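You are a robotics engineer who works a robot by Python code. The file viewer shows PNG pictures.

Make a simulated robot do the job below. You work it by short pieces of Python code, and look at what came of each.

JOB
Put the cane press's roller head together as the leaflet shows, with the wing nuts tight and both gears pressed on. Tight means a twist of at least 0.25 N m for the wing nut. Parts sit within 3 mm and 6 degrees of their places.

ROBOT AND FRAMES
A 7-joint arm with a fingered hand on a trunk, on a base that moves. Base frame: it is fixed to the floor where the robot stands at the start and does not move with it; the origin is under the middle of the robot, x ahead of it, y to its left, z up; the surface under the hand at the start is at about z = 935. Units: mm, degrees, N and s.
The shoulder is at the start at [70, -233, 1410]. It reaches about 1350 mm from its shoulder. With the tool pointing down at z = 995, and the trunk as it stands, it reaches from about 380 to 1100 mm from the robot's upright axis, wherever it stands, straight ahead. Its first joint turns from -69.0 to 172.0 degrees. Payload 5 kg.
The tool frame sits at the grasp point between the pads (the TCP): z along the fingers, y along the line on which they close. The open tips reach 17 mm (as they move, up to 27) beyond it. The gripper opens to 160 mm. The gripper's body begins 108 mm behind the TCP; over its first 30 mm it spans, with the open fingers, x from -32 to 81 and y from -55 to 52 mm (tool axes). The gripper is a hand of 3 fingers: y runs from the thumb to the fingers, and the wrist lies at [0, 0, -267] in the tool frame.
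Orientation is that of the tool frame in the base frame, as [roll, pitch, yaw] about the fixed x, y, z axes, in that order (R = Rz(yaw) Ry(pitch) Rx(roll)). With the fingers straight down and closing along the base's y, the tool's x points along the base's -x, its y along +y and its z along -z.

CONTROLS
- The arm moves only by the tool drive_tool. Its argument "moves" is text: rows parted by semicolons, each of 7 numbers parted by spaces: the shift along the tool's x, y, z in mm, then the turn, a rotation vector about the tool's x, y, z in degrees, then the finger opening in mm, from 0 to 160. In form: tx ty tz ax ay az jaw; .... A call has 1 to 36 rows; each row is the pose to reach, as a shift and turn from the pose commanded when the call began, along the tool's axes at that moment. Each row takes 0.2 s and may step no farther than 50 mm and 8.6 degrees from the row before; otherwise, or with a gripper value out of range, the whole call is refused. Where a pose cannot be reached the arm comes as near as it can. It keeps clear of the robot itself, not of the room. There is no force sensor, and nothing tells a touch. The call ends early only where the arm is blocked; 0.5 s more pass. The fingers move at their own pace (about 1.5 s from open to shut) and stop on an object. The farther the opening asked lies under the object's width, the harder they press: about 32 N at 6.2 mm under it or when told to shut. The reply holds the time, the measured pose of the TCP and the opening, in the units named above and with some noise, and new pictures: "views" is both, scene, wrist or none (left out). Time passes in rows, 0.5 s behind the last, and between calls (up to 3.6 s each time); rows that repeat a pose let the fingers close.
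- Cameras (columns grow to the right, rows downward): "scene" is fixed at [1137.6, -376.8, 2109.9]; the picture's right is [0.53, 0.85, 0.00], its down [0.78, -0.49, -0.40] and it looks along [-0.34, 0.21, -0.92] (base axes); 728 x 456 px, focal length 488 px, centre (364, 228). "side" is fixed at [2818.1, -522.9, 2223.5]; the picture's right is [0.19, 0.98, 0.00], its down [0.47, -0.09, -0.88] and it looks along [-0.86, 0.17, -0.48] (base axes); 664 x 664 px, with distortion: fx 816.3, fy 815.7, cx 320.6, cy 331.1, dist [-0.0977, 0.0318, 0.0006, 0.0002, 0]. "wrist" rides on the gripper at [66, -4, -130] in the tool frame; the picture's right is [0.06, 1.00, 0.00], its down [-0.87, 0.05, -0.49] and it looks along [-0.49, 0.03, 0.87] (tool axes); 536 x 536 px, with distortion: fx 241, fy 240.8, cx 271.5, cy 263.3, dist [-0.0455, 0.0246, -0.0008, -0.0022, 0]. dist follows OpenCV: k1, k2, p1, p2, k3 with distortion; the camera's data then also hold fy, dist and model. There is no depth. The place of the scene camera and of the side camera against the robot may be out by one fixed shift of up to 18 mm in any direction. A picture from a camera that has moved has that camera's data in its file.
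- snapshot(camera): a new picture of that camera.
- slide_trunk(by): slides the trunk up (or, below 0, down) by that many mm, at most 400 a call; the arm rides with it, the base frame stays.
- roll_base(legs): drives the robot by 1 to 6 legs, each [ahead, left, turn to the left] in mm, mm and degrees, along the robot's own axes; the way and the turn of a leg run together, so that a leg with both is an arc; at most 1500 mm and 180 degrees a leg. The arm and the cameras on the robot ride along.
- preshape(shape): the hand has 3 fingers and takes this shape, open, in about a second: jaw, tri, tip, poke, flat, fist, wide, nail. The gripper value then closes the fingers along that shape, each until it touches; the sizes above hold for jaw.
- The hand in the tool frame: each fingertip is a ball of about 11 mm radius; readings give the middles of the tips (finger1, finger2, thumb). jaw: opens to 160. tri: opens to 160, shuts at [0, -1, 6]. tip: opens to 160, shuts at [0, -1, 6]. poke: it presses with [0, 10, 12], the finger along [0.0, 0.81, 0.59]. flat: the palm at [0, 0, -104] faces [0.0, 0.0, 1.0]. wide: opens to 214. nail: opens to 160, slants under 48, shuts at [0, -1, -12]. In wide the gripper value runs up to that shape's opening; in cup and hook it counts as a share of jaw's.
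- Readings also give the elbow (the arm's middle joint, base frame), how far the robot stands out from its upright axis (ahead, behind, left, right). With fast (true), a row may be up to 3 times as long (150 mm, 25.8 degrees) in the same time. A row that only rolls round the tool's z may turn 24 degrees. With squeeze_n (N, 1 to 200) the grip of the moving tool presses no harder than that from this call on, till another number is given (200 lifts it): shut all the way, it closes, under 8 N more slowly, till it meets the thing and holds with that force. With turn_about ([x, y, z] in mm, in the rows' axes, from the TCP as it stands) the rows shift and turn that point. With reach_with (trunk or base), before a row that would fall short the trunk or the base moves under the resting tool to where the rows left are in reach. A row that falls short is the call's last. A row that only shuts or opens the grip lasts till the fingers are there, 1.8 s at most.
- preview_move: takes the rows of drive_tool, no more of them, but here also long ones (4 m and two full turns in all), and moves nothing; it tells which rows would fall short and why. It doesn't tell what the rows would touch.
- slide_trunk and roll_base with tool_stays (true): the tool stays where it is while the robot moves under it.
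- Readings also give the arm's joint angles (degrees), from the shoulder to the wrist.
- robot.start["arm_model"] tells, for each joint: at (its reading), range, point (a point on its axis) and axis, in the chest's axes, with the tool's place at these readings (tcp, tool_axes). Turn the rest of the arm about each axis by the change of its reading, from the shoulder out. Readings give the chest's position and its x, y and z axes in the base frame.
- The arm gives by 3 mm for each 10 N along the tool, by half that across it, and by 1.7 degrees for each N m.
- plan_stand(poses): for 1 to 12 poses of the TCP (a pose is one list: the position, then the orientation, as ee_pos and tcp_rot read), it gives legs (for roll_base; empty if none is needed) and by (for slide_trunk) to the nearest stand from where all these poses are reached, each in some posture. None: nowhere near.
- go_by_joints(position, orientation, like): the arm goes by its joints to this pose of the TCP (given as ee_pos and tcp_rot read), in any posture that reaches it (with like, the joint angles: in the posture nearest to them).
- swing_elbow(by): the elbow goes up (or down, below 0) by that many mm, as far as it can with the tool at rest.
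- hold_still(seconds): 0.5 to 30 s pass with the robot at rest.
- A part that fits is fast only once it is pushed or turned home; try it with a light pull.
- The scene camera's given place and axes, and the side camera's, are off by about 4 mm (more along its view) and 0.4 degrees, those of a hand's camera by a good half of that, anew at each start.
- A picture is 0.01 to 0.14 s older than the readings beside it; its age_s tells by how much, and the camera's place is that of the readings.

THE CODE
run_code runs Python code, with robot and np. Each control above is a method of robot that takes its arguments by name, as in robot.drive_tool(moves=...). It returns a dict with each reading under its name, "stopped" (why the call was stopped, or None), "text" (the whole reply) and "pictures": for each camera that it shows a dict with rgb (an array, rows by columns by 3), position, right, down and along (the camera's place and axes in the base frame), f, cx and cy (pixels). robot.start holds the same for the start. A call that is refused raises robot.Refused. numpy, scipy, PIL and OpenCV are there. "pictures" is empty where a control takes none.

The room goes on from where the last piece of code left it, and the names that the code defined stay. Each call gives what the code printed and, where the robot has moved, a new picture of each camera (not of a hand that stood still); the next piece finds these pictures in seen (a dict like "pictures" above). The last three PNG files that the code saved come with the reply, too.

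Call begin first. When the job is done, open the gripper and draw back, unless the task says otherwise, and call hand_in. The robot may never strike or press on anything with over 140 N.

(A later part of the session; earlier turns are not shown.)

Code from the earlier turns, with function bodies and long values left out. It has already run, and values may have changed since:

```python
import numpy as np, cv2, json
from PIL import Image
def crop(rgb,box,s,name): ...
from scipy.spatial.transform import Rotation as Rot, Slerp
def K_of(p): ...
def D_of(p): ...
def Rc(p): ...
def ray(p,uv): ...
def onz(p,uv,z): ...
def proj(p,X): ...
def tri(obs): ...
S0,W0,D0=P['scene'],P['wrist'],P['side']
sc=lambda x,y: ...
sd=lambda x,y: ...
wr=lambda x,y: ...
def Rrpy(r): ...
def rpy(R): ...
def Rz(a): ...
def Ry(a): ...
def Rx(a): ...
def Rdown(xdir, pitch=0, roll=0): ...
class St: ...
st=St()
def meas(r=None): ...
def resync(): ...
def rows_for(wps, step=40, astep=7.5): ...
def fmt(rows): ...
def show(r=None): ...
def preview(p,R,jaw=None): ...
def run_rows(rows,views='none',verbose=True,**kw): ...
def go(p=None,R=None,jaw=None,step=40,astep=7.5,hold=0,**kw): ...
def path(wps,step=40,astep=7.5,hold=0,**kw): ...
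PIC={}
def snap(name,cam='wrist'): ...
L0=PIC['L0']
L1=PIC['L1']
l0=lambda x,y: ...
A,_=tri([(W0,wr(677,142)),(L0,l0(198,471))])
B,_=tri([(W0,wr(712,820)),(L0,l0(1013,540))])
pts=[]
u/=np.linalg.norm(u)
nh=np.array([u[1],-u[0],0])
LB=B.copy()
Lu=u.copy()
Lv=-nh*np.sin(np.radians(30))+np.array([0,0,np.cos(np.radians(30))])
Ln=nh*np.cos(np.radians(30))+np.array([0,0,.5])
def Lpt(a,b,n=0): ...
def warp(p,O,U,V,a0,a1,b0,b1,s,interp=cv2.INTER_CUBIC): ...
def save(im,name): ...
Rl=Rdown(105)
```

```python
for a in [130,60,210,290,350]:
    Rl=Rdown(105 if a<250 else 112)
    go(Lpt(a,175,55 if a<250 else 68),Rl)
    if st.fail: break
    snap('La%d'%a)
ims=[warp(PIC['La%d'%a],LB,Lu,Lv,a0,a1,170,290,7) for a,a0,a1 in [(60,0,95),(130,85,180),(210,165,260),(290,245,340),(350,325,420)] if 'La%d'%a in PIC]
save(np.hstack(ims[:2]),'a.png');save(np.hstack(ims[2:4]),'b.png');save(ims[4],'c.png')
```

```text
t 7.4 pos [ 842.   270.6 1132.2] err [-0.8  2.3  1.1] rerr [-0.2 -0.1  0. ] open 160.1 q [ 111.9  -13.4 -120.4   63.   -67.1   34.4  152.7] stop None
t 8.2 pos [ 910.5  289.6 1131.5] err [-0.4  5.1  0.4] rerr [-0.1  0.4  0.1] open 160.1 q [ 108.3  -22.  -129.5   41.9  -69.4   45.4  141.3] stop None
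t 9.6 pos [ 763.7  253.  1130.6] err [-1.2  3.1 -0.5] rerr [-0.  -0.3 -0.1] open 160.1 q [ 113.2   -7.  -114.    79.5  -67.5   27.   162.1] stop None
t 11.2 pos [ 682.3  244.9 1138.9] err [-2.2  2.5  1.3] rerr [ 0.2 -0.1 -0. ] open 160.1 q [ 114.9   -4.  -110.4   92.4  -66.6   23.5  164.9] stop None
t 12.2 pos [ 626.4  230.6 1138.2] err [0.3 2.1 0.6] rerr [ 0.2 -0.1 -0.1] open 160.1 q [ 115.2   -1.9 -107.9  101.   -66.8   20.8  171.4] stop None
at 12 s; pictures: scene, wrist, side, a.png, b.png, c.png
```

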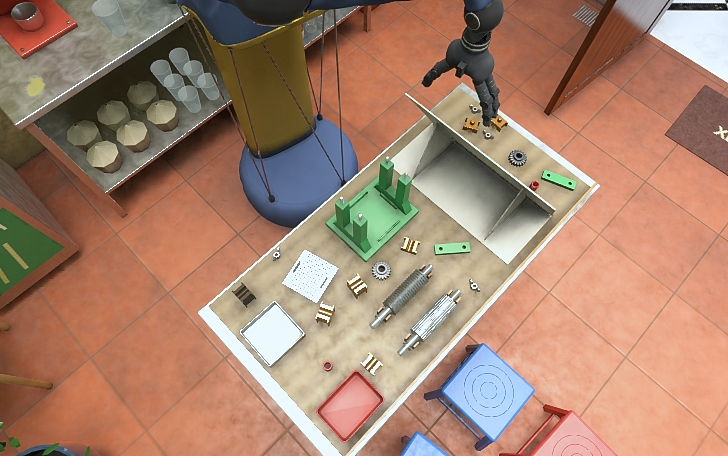

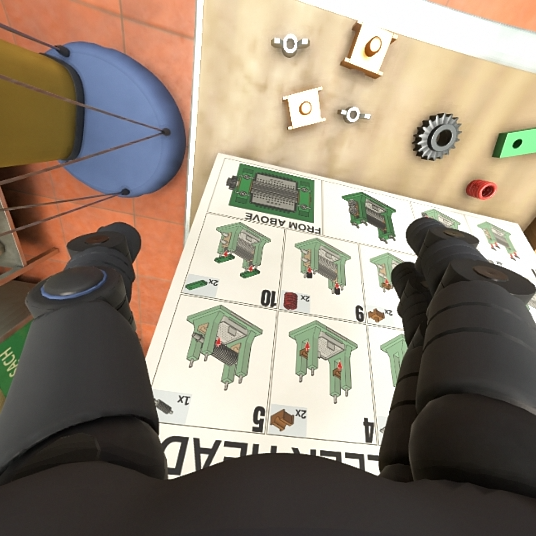

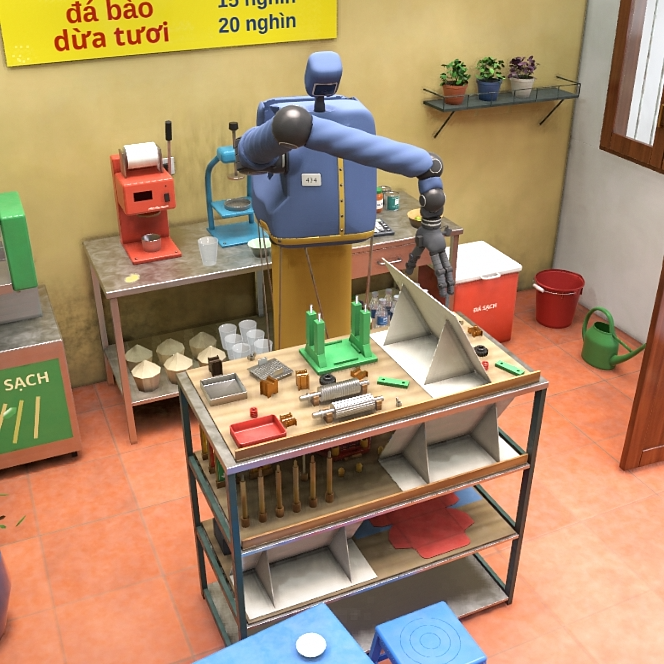

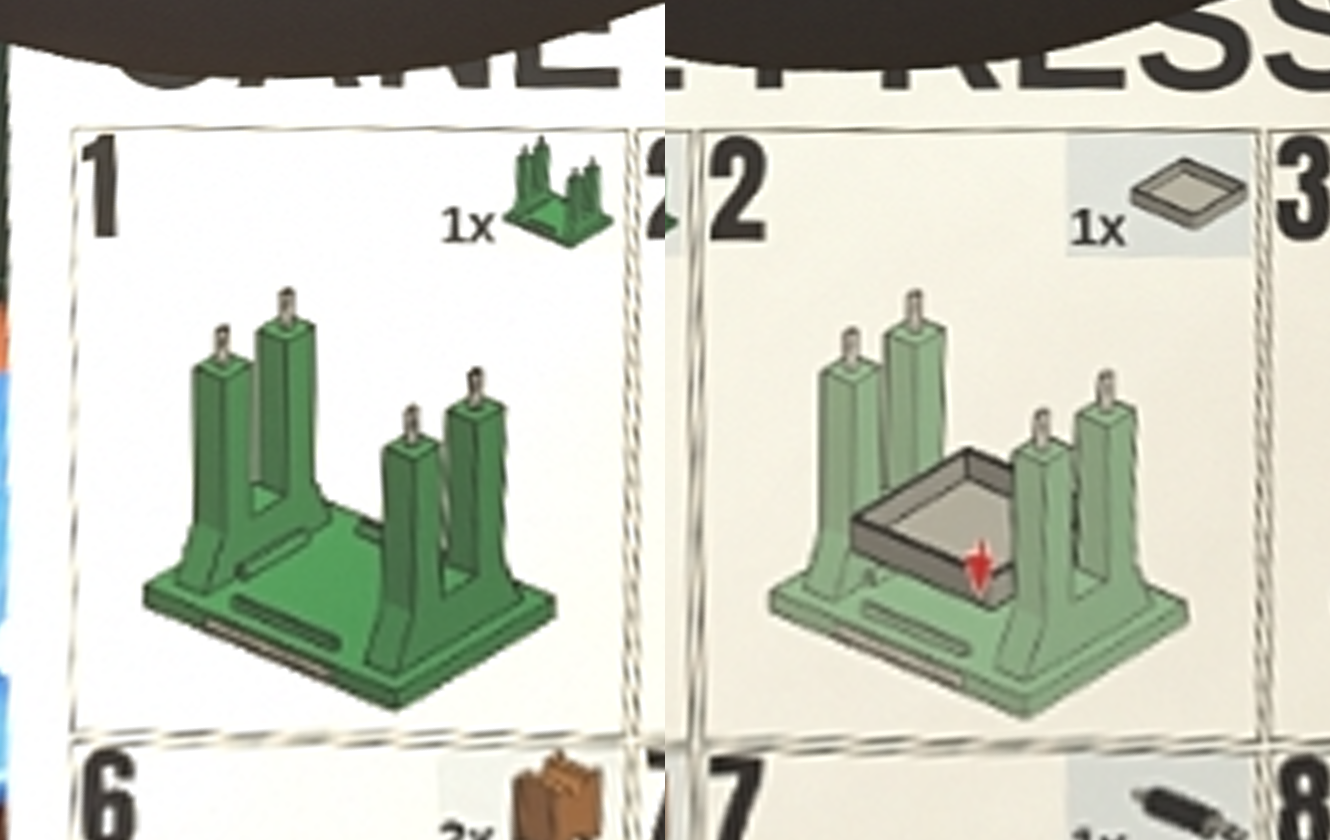

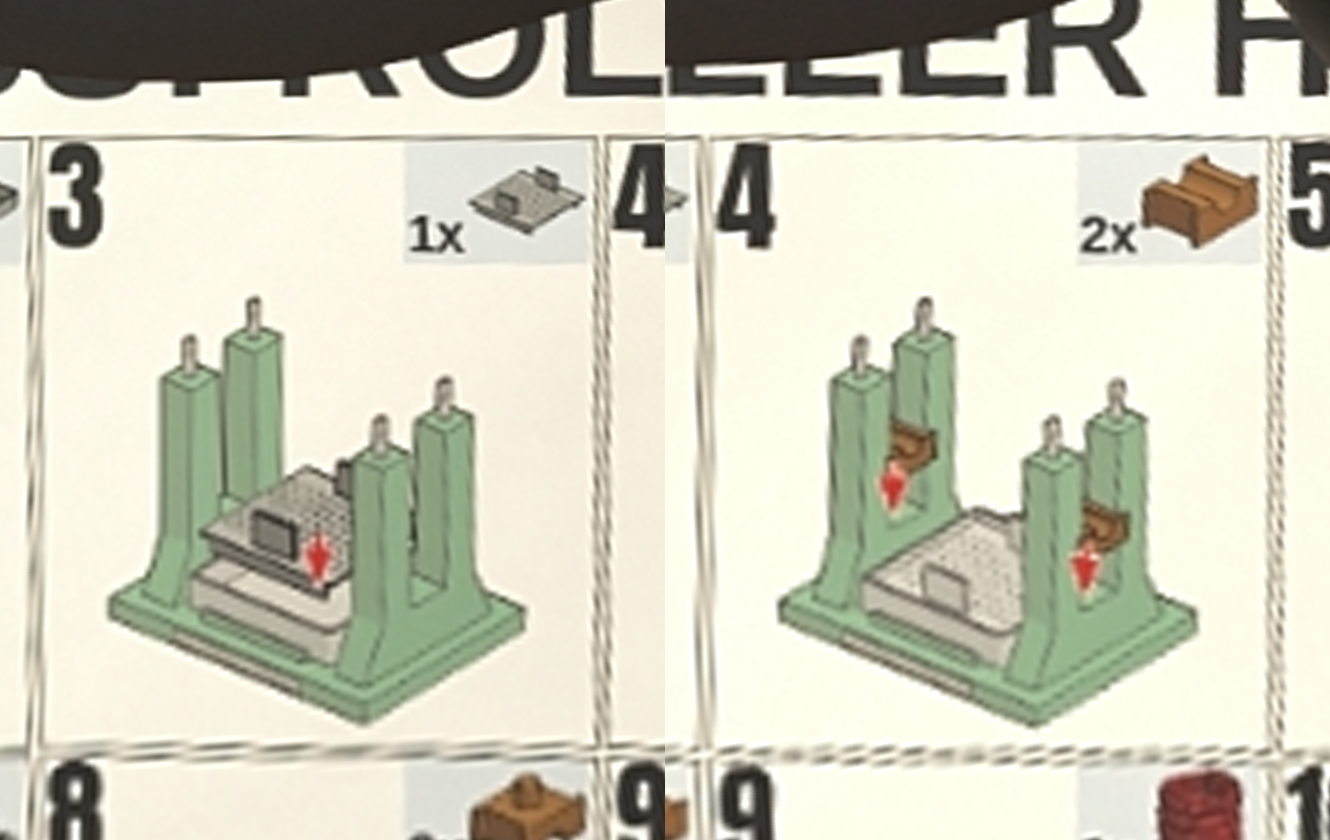

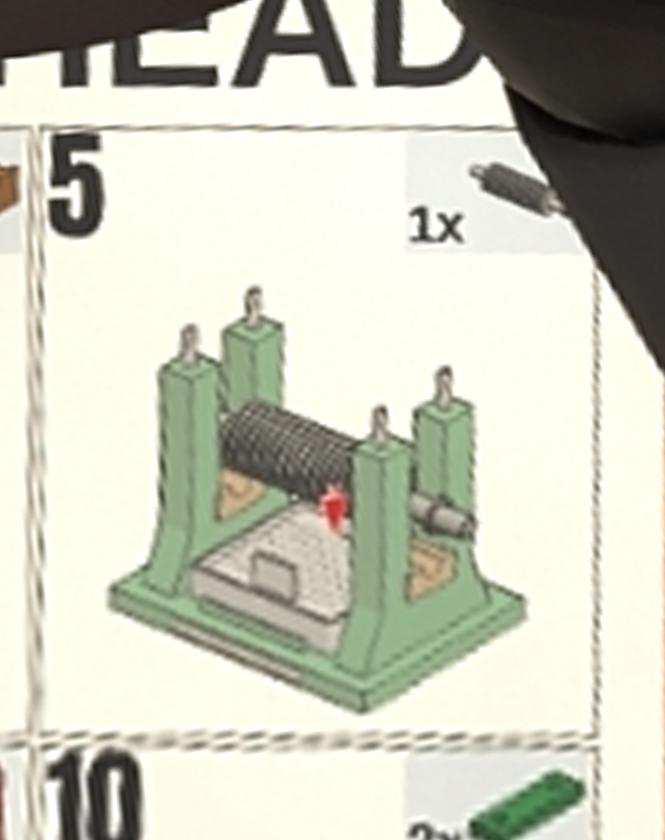

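```python
for a,xd,n in [(355,120,75),(290,113,65),(210,105,55),(130,105,55),(85,105,55)]:
    go(Lpt(a,85,n),Rdown(xd))
    if st.fail: break
    snap('Lb%d'%a)
ims=[warp(PIC['Lb%d'%a],LB,Lu,Lv,a0,a1,85,190,7) for a,a0,a1 in [(85,0,95),(130,85,180),(210,165,260),(290,245,340),(355,325,420)] if 'Lb%d'%a in PIC]
save(np.hstack(ims[:2]),'a.png');save(np.hstack(ims[2:4]),'b.png');save(ims[-1],'c.png')
```

```text
t 13.9 pos [ 608.9  279.5 1063.7] err [-0.6  2.4  0.6] rerr [ 0.  -0.  -0.1] open 160.1 q [ 111.    -8.2 -111.4   97.5  -63.1   17.3  166. ] stop None
t 14.9 pos [ 672.7  285.2 1058.9] err [-2.   1.6  0.8] rerr [-0.1 -0.2  0.1] open 160.1 q [ 109.7   -9.2 -113.4   88.7  -64.    19.7  165.3] stop None
t 16.1 pos [ 753.2  295.8 1054.8] err [-1.3  2.1  1.7] rerr [-0.3 -0.1 -0.2] open 160.1 q [ 105.8  -11.4 -113.1   74.6  -68.8   21.5  162. ] stop None
t 17.0 pos [ 832.8  316.8 1057.3] err [0.4 4.7 4.2] rerr [-0.4 -0.1 -0.2] open 160.1 q [ 104.1  -17.8 -118.5   56.5  -69.4   28.6  151.3] stop None
t 18.7 pos [ 874.3  325.9 1053.9] err [-1.9  3.4  0.8] rerr [-0.4 -0.2 -0.2] open 160.1 q [ 102.   -22.9 -123.4   43.1  -70.6   34.5  143.9] stop None
at 19 s; pictures: scene, wrist, side, a.png, b.png, c.png
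```

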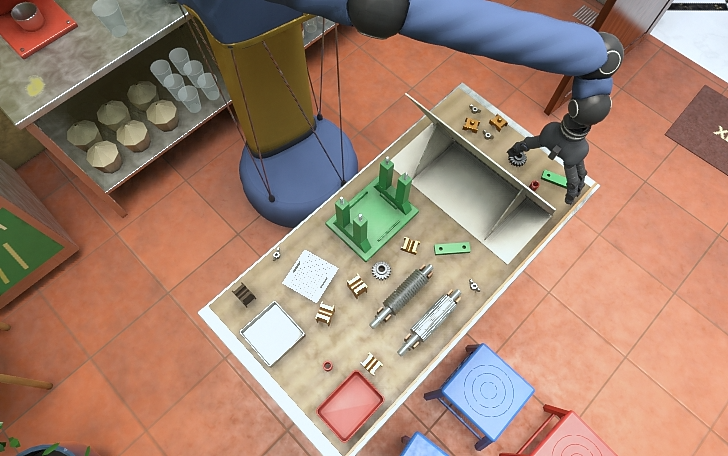

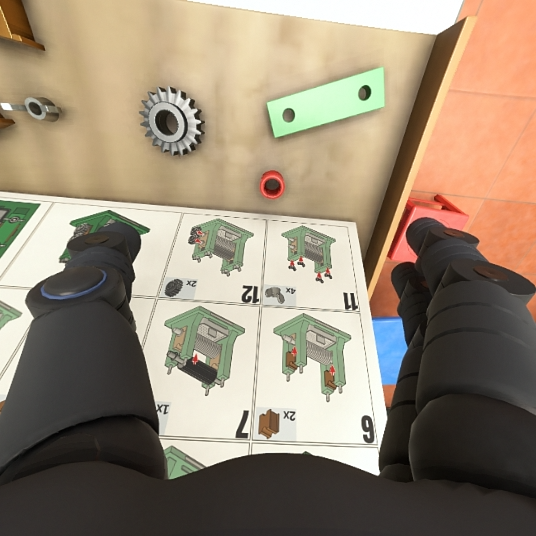

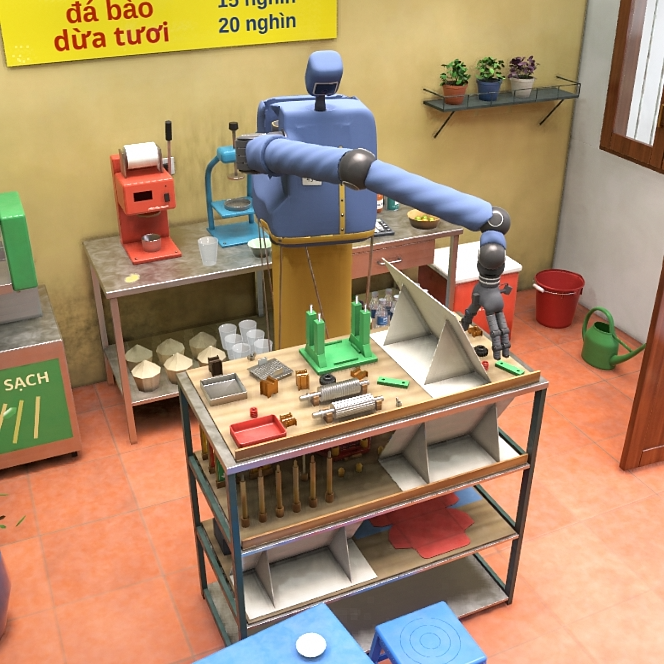

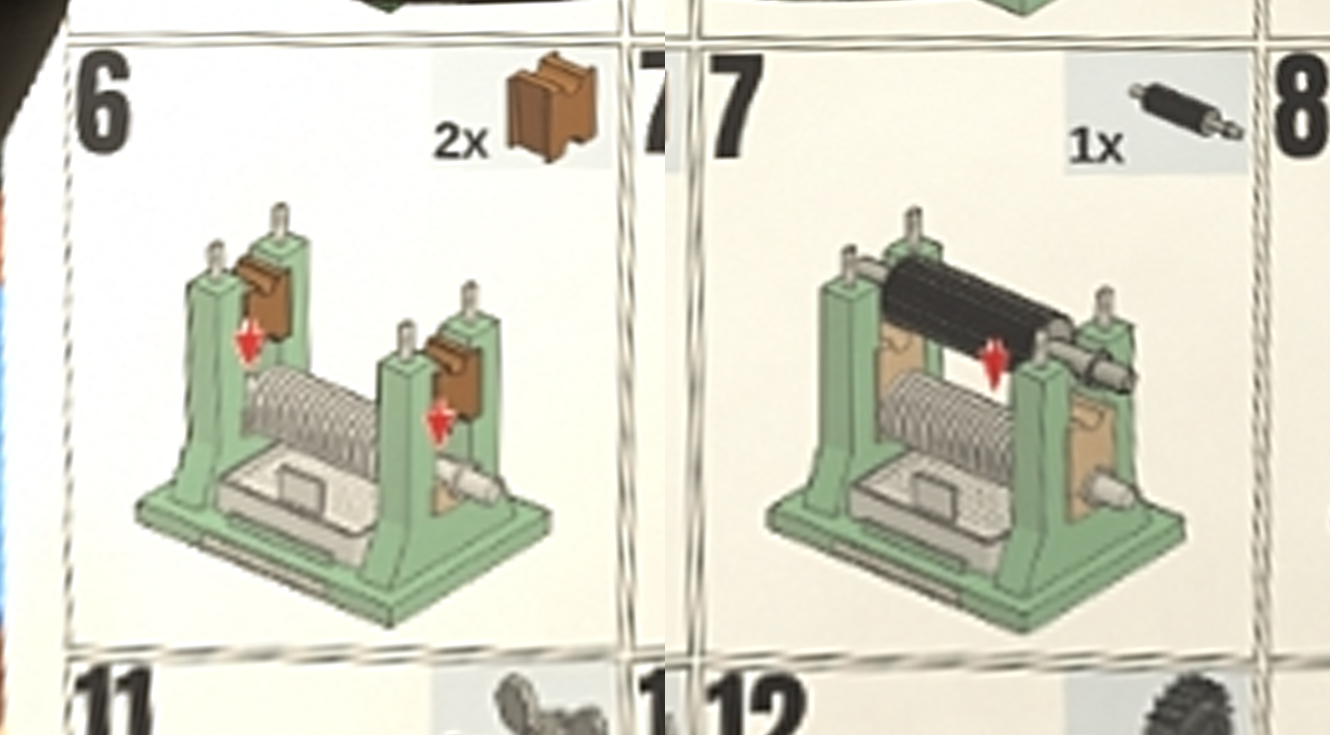

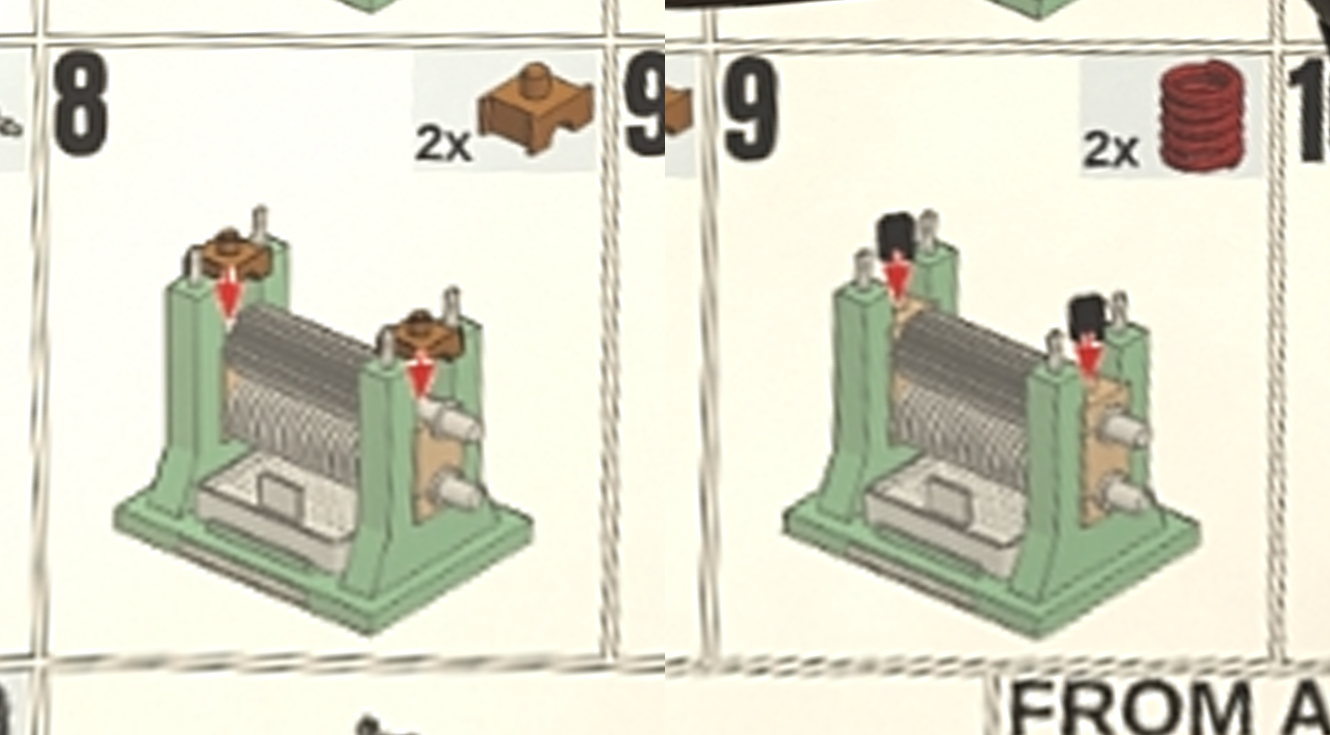

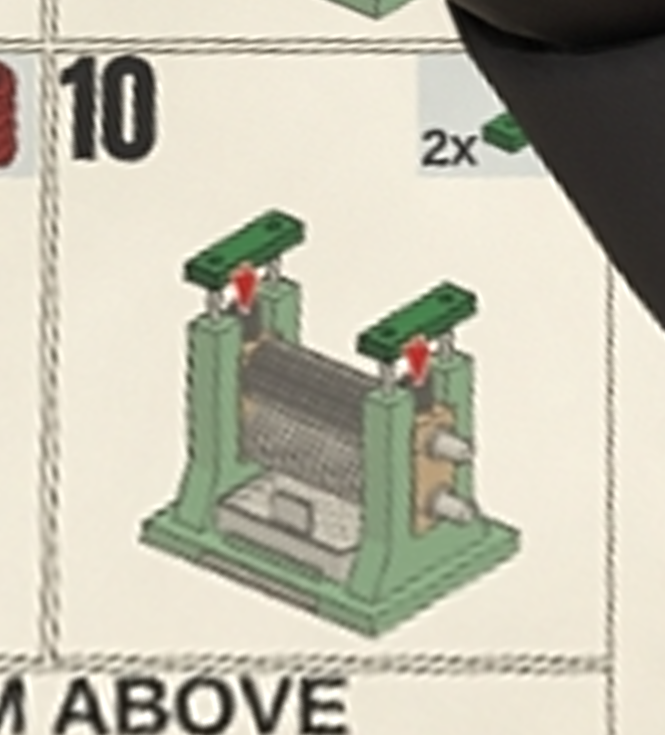

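```python
go(Lpt(130,75,55),Rdown(105))
for a,xd,n,b in [(150,105,52,45),(230,105,52,45),(320,115,65,40)]:
    preview(Lpt(a,b,n),Rdown(xd))
    go(Lpt(a,b,n),Rdown(xd))
    if st.fail: break
    snap('Lc%d'%a)
save(np.hstack([warp(PIC['Lb85'],LB,Lu,Lv,0,90,0,100,8),warp(PIC['Lc150'],LB,Lu,Lv,85,175,0,100,8)]),'a.png')
save(warp(PIC['Lc230'],LB,Lu,Lv,165,300,0,100,9),'b.png')
save(warp(PIC['Lc320'],LB,Lu,Lv,285,420,0,100,9),'c.png')
```

```text
t 19.6 pos [ 830.7  317.5 1045. ] err [-0.5  0.5  0.5] rerr [-0.1 -0.2 -0.1] open 160.1 q [ 102.7  -17.7 -117.1   56.   -70.4   26.4  150.7] stop None
every row is in reach
fingertips at the last pose, as now bent (base frame): [[891.0, 363.0, 1012.0], [899.0, 334.0, 1012.0], [719.0, 302.0, 1013.0]]
t 20.2 pos [ 806.7  325.4 1018.3] err [-2.2  1.   1.3] rerr [-0.4 -0.2 -0.1] open 160.1 q [ 101.3  -17.5 -116.8   59.3  -69.    23.9  153.9] stop None
every row is in reach
fingertips at the last pose, as now bent (base frame): [[813.0, 345.0, 1012.0], [821.0, 316.0, 1012.0], [641.0, 283.0, 1013.0]]
t 21.2 pos [ 729.2  307.4 1018.7] err [-1.9  1.4  1.7] rerr [-0.4 -0.2 -0.1] open 160.1 q [ 102.3  -11.7 -111.8   76.1  -69.2   16.9  163.9] stop None
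every row is in reach
fingertips at the last pose, as now bent (base frame): [[714.0, 351.0, 1014.0], [727.0, 324.0, 1014.0], [556.0, 261.0, 1015.0]]
t 22.8 pos [ 638.1  301.4 1020.4] err [-2.2  2.8  1.3] rerr [-0.2  0.  -0. ] open 160.1 q [ 104.   -10.  -109.7   89.7  -68.2   13.7  164.9] stop None
at 23 s; pictures: scene, wrist, side, a.png, b.png, c.png
```

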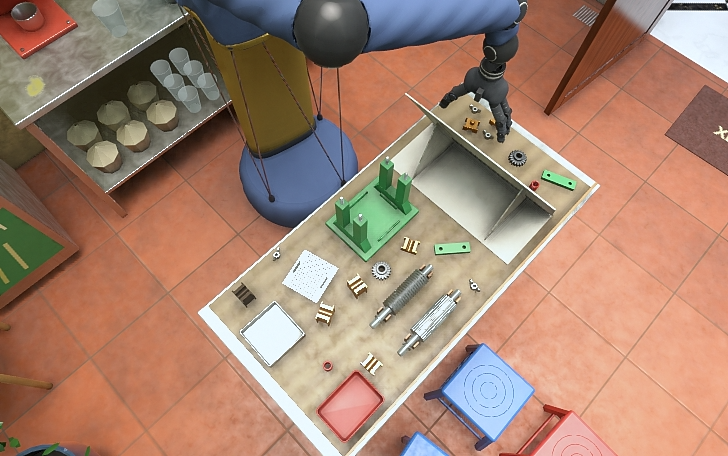

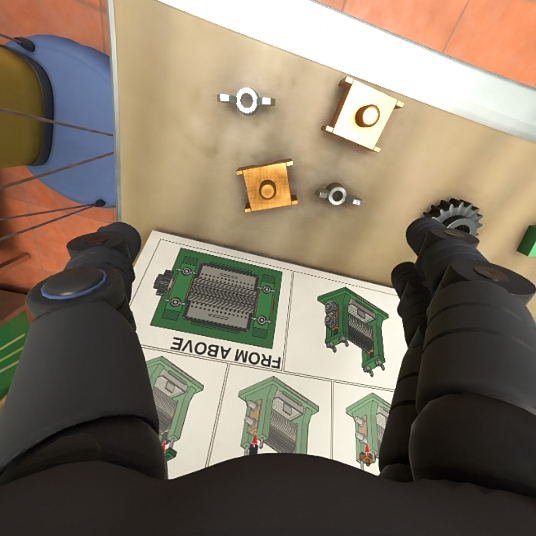

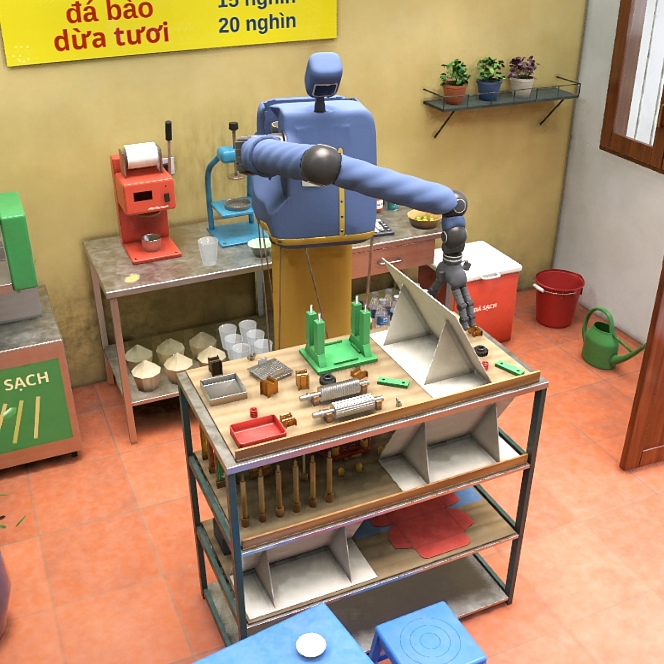

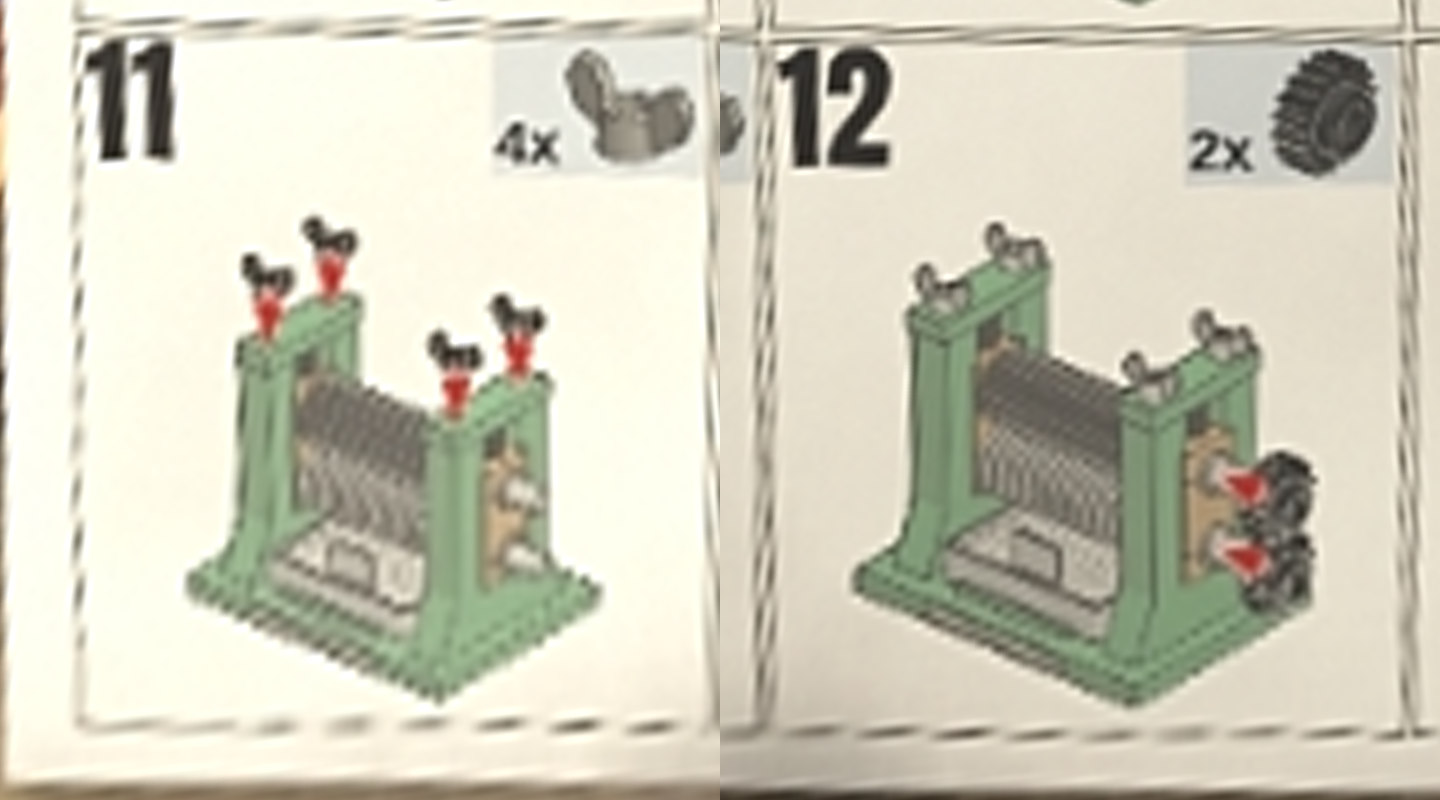

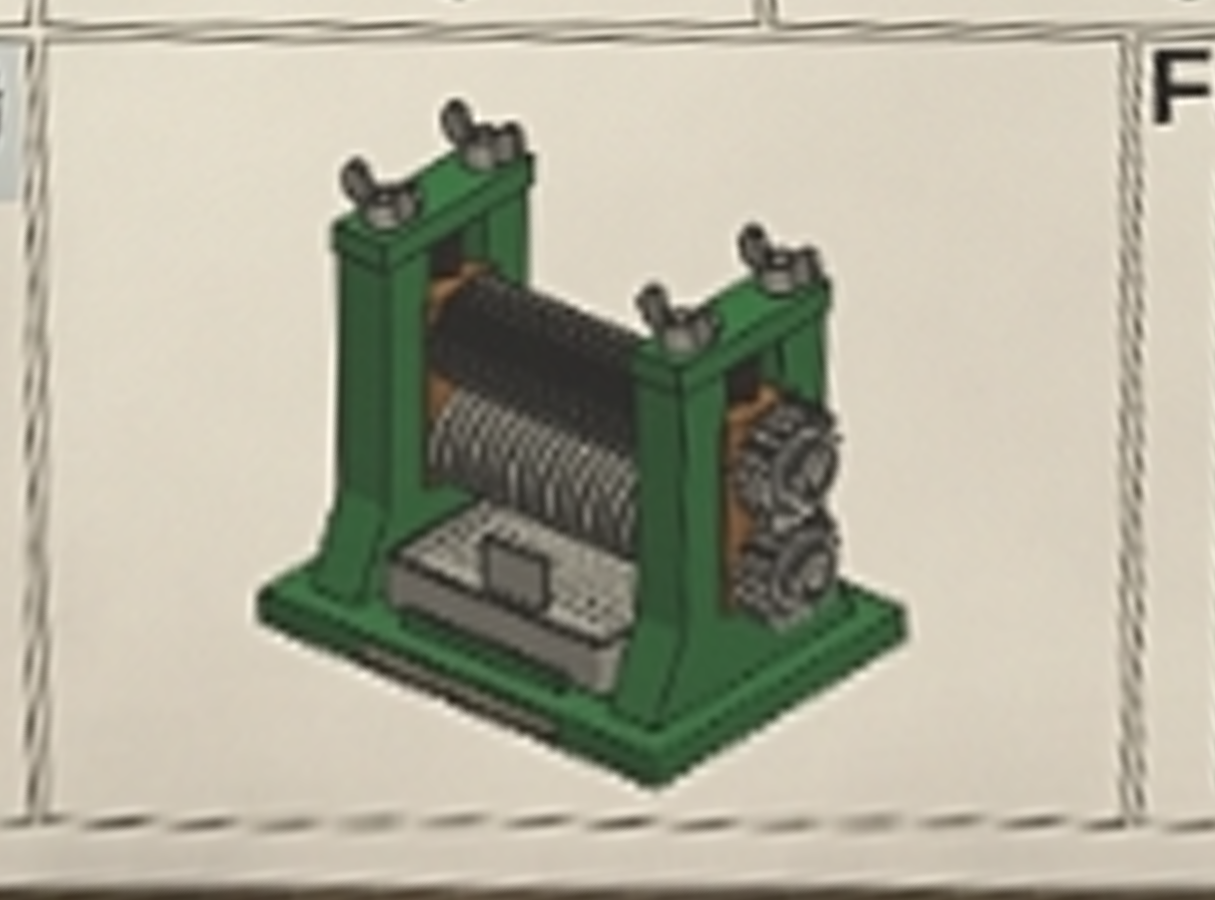

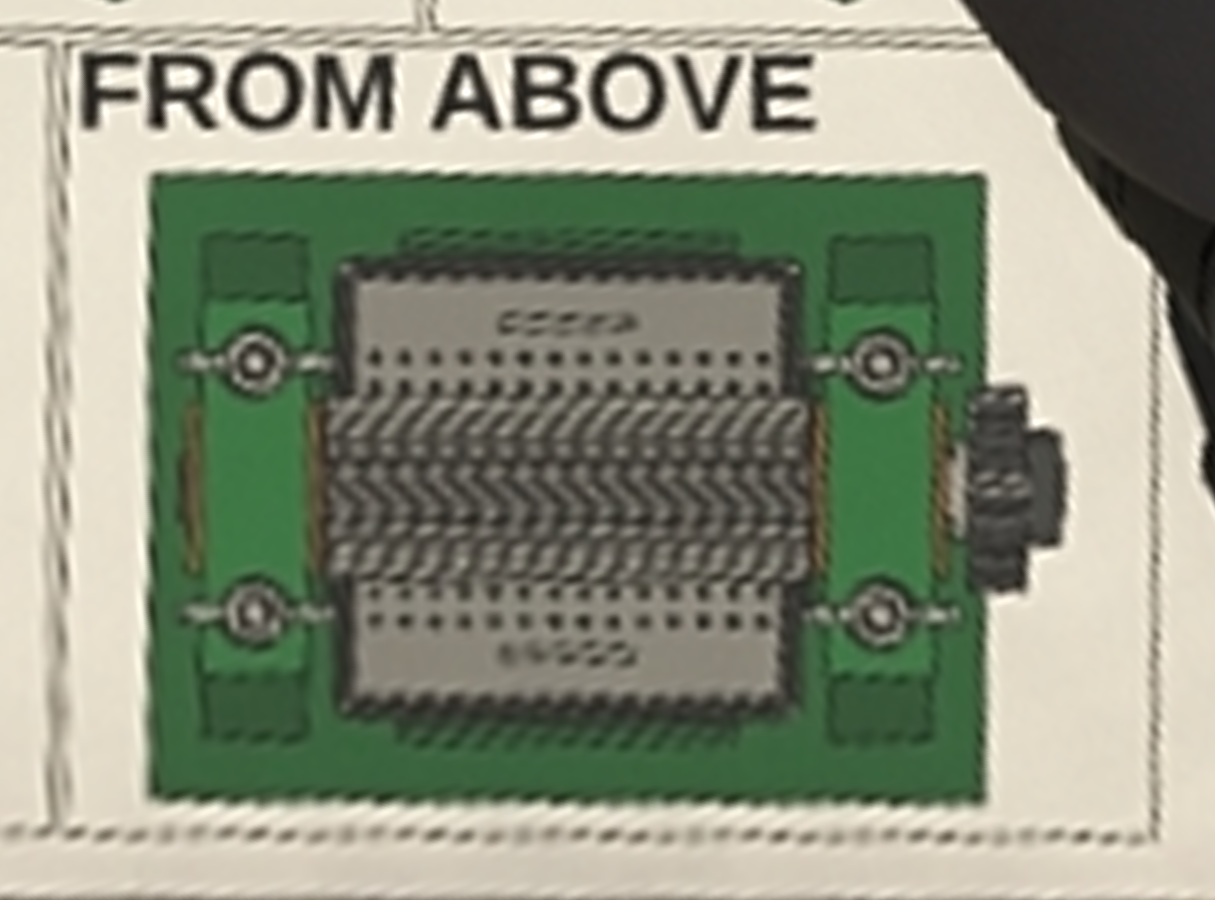

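```python
go([660,370,1080],Rdown(125))
L=[]
for i in range(8):
    r=robot.hold_still(seconds=0.5); st.last=r
    L.append(list(r['ee_pos'])+list(np.degrees(Rot.from_matrix(Rrpy(r['tcp_rot'])@st.R.T).as_rotvec()))+list(r['joint angles'])+list(r['chest position']))
L=np.array(L);print(np.round(L,2));print(np.round(L.std(0)*100))
ps=[snap('tmp') for i in range(4)]
for p in ps: print(p['position'],p['ee'][0],p['along']*1000)
g=[cv2.cvtColor(p['rgb'],cv2.COLOR_RGB2GRAY).astype(np.float32)[:220] for p in ps]
for x in g[1:]: print(cv2.phaseCorrelate(g[0],x), np.abs(x-g[0]).mean())
print(r['text'])
```

```text
t 24.4 pos [ 659.3  373.2 1079.8] err [-0.7  3.2 -0.2] rerr [-0.2  0.1 -0.2] open 160.1 q [ 108.6  -17.1 -109.4   78.7  -68.9   22.   152. ] stop None
[[ 659.5  373.  1079.7   -0.2    0.1   -0.2  108.6  -17.1 -109.4   78.7  -68.9   22.   152.     6.6    0.8 1409.1]
 [ 659.6  372.9 1079.7   -0.2    0.1   -0.2  108.6  -17.1 -109.4   78.7  -68.9   22.   152.     6.7    0.8 1409.1]
 [ 659.6  372.9 1079.7   -0.2    0.1   -0.2  108.6  -17.1 -109.4   78.7  -68.9   22.   152.     6.7    0.7 1409.1]
 [ 659.5  373.  1079.7   -0.2    0.1   -0.2  108.6  -17.1 -109.4   78.7  -68.9   22.   152.     6.7    0.7 1409.1]
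 [ 659.5  372.9 1079.7   -0.2    0.1   -0.2  108.6  -17.1 -109.4   78.7  -68.9   22.   152.     6.7    0.8 1409.1]
 [ 659.5  372.9 1079.7   -0.2    0.1   -0.2  108.6  -17.1 -109.4   78.7  -68.9   22.   152.     6.7    0.8 1409.1]
 [ 659.6  373.  1079.7   -0.2    0.1   -0.2  108.6  -17.1 -109.4   78.7  -68.9   22.   152.     6.7    0.8 1409.1]
 [ 659.5  373.  1079.7   -0.2    0.1   -0.2  108.6  -17.1 -109.4   78.7  -68.9   22.   152.     6.7    0.8 1409.1]]
[5. 5. 0. 0. 0. 0. 0. 0. 0. 0. 0. 0. 0. 3. 4. 0.]
[ 618.7  423.8 1209.6] [ 659.5  373.  1079.7] [ 304.5 -388.  -869.8]
[ 618.7  423.8 1209.6] [ 659.5  373.  1079.7] [ 304.5 -388.  -869.8]
[ 618.7  423.8 1209.6] [ 659.5  373.  1079.7] [ 304.5 -388.  -869.8]
[ 618.7  423.8 1209.6] [ 659.5  373.  1079.7] [ 304.5 -388.  -869.8]
((0.005529368176780736, 0.48942138304991545), 0.9827176021057883) 11.797244
((0.004182303284153477, 0.4779994250838513), 0.9743883332303522) 18.072329
((0.0051004497763642576, 0.5109944716164279), 0.994679493201613) 0.9156123
time_s: 28.5
ee_pos: [659.5, 373.0, 1079.7]
tcp_rot: [-179.8, 0.1, 124.8]
opening: 160.1
shape: jaw
fingertips: [[14.7, 90.2, 6.2], [-15.1, 90.3, 6.3], [0.2, -92.7, 4.8]]
joint angles: [108.6, -17.1, -109.4, 78.7, -68.9, 22.0, 152.0]
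elbow: [573.8, -33.5, 1564.7]
trunk travel left (down, up): [-800.0, 140.0]
robot x, y, heading: [-0.3, 1.2, 0.1]
stands out: [758.0, 280.0, 453.0, 319.0]
chest position: [6.7, 0.8, 1409.1]
chest axes: [[1.0, 0.0, -0.0047], [0.0, 1.0, -0.0002], [0.0047, 0.0002, 1.0]]
at 28 s; pictures: scene, wrist, side
```

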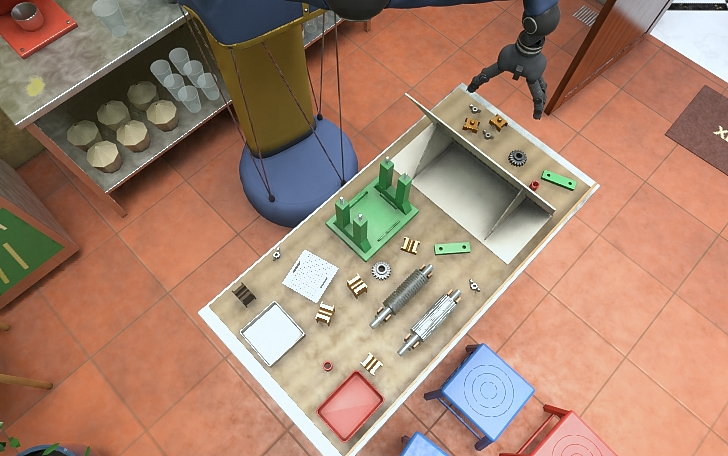

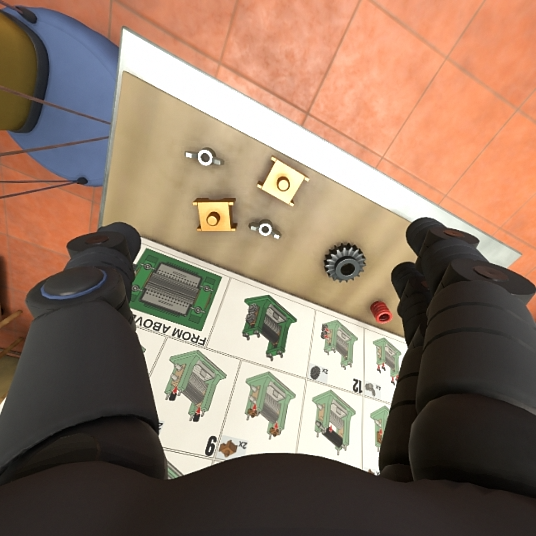

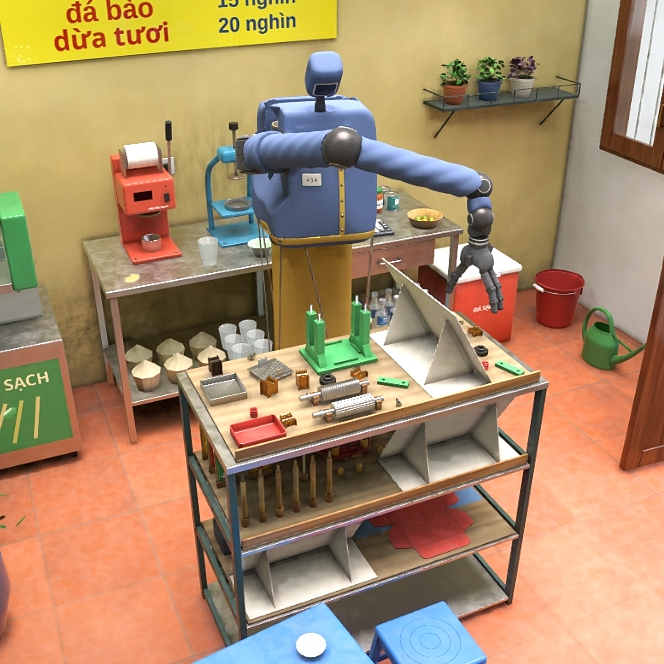

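```python
for i,(pos,xd,pit) in enumerate([((660,370,1080),125,0),((680,375,1060),165,0),((690,380,1060),205,0),((700,370,1060),245,0),((690,360,1060),283,0),((700,380,1070),330,0),((790,370,1070),283,0),((790,380,1070),200,0)]):
    go(pos,Rdown(xd),hold=2)
    if st.fail: break
    snap('C%d'%i)
def sheet(names,cols=3,name='a.png'):
    ims=[np.asarray(PIC[n]['rgb']).astype(np.uint8) for n in names]
    while len(ims)%cols: ims.append(np.zeros_like(ims[0]))
    save(np.vstack([np.hstack(ims[i:i+cols]) for i in range(0,len(ims),cols)]),name)
sheet([n for n in ['C%d'%i for i in range(8)] if n in PIC])
```

```text
t 29.1 pos [ 659.5  372.9 1079.7] err [-0.5  2.9 -0.3] rerr [-0.2  0.1 -0.2] open 160.1 q [ 108.6  -17.1 -109.4   78.7  -68.9   22.   152. ] stop None
t 30.9 pos [ 678.6  377.3 1061.2] err [-1.4  2.3  1.2] rerr [-0.  -0.1 -0.1] open 160.1 q [ 111.4  -19.4 -116.7   77.   -60.9   26.7  113.7] stop None
t 32.7 pos [ 688.7  381.1 1060.8] err [-1.3  1.1  0.8] rerr [-0.1 -0.   0. ] open 160.1 q [ 111.6  -20.3 -117.9   74.9  -60.1   28.1   72.8] stop None
t 34.5 pos [ 698.8  371.1 1060.5] err [-1.2  1.1  0.5] rerr [-0.2 -0.1  0.4] open 160.1 q [ 111.9  -19.6 -118.7   75.2  -59.5   28.5   31.9] stop None
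t 36.2 pos [ 688.8  360.3 1060.2] err [-1.2  0.3  0.2] rerr [-0.1  0.2  0.1] open 160.1 q [ 112.4  -18.5 -118.8   77.9  -58.5   27.9   -4.2] stop None
t 38.1 pos [ 699.6  381.6 1069.7] err [-0.4  1.6 -0.3] rerr [-0.3  0.1 -0.1] open 160.1 q [ 112.7  -20.8 -119.1   73.7  -59.3   30.3  -52.6] stop None
t 40.1 pos [ 788.   373.1 1070.7] err [-2.   3.1  0.7] rerr [-0.3  0.  -0. ] open 160.1 q [ 105.9  -21.8 -116.9   56.8  -69.9   29.8  -22.6] stop None
t 42.9 pos [ 789.   380.7 1070.4] err [-1.   0.7  0.4] rerr [ 0.2 -0.  -0.2] open 160.1 q [ 103.3  -22.2 -113.5   54.1  -73.4   26.1   57.8] stop None
at 43 s; pictures: scene, wrist, side, a.png
```

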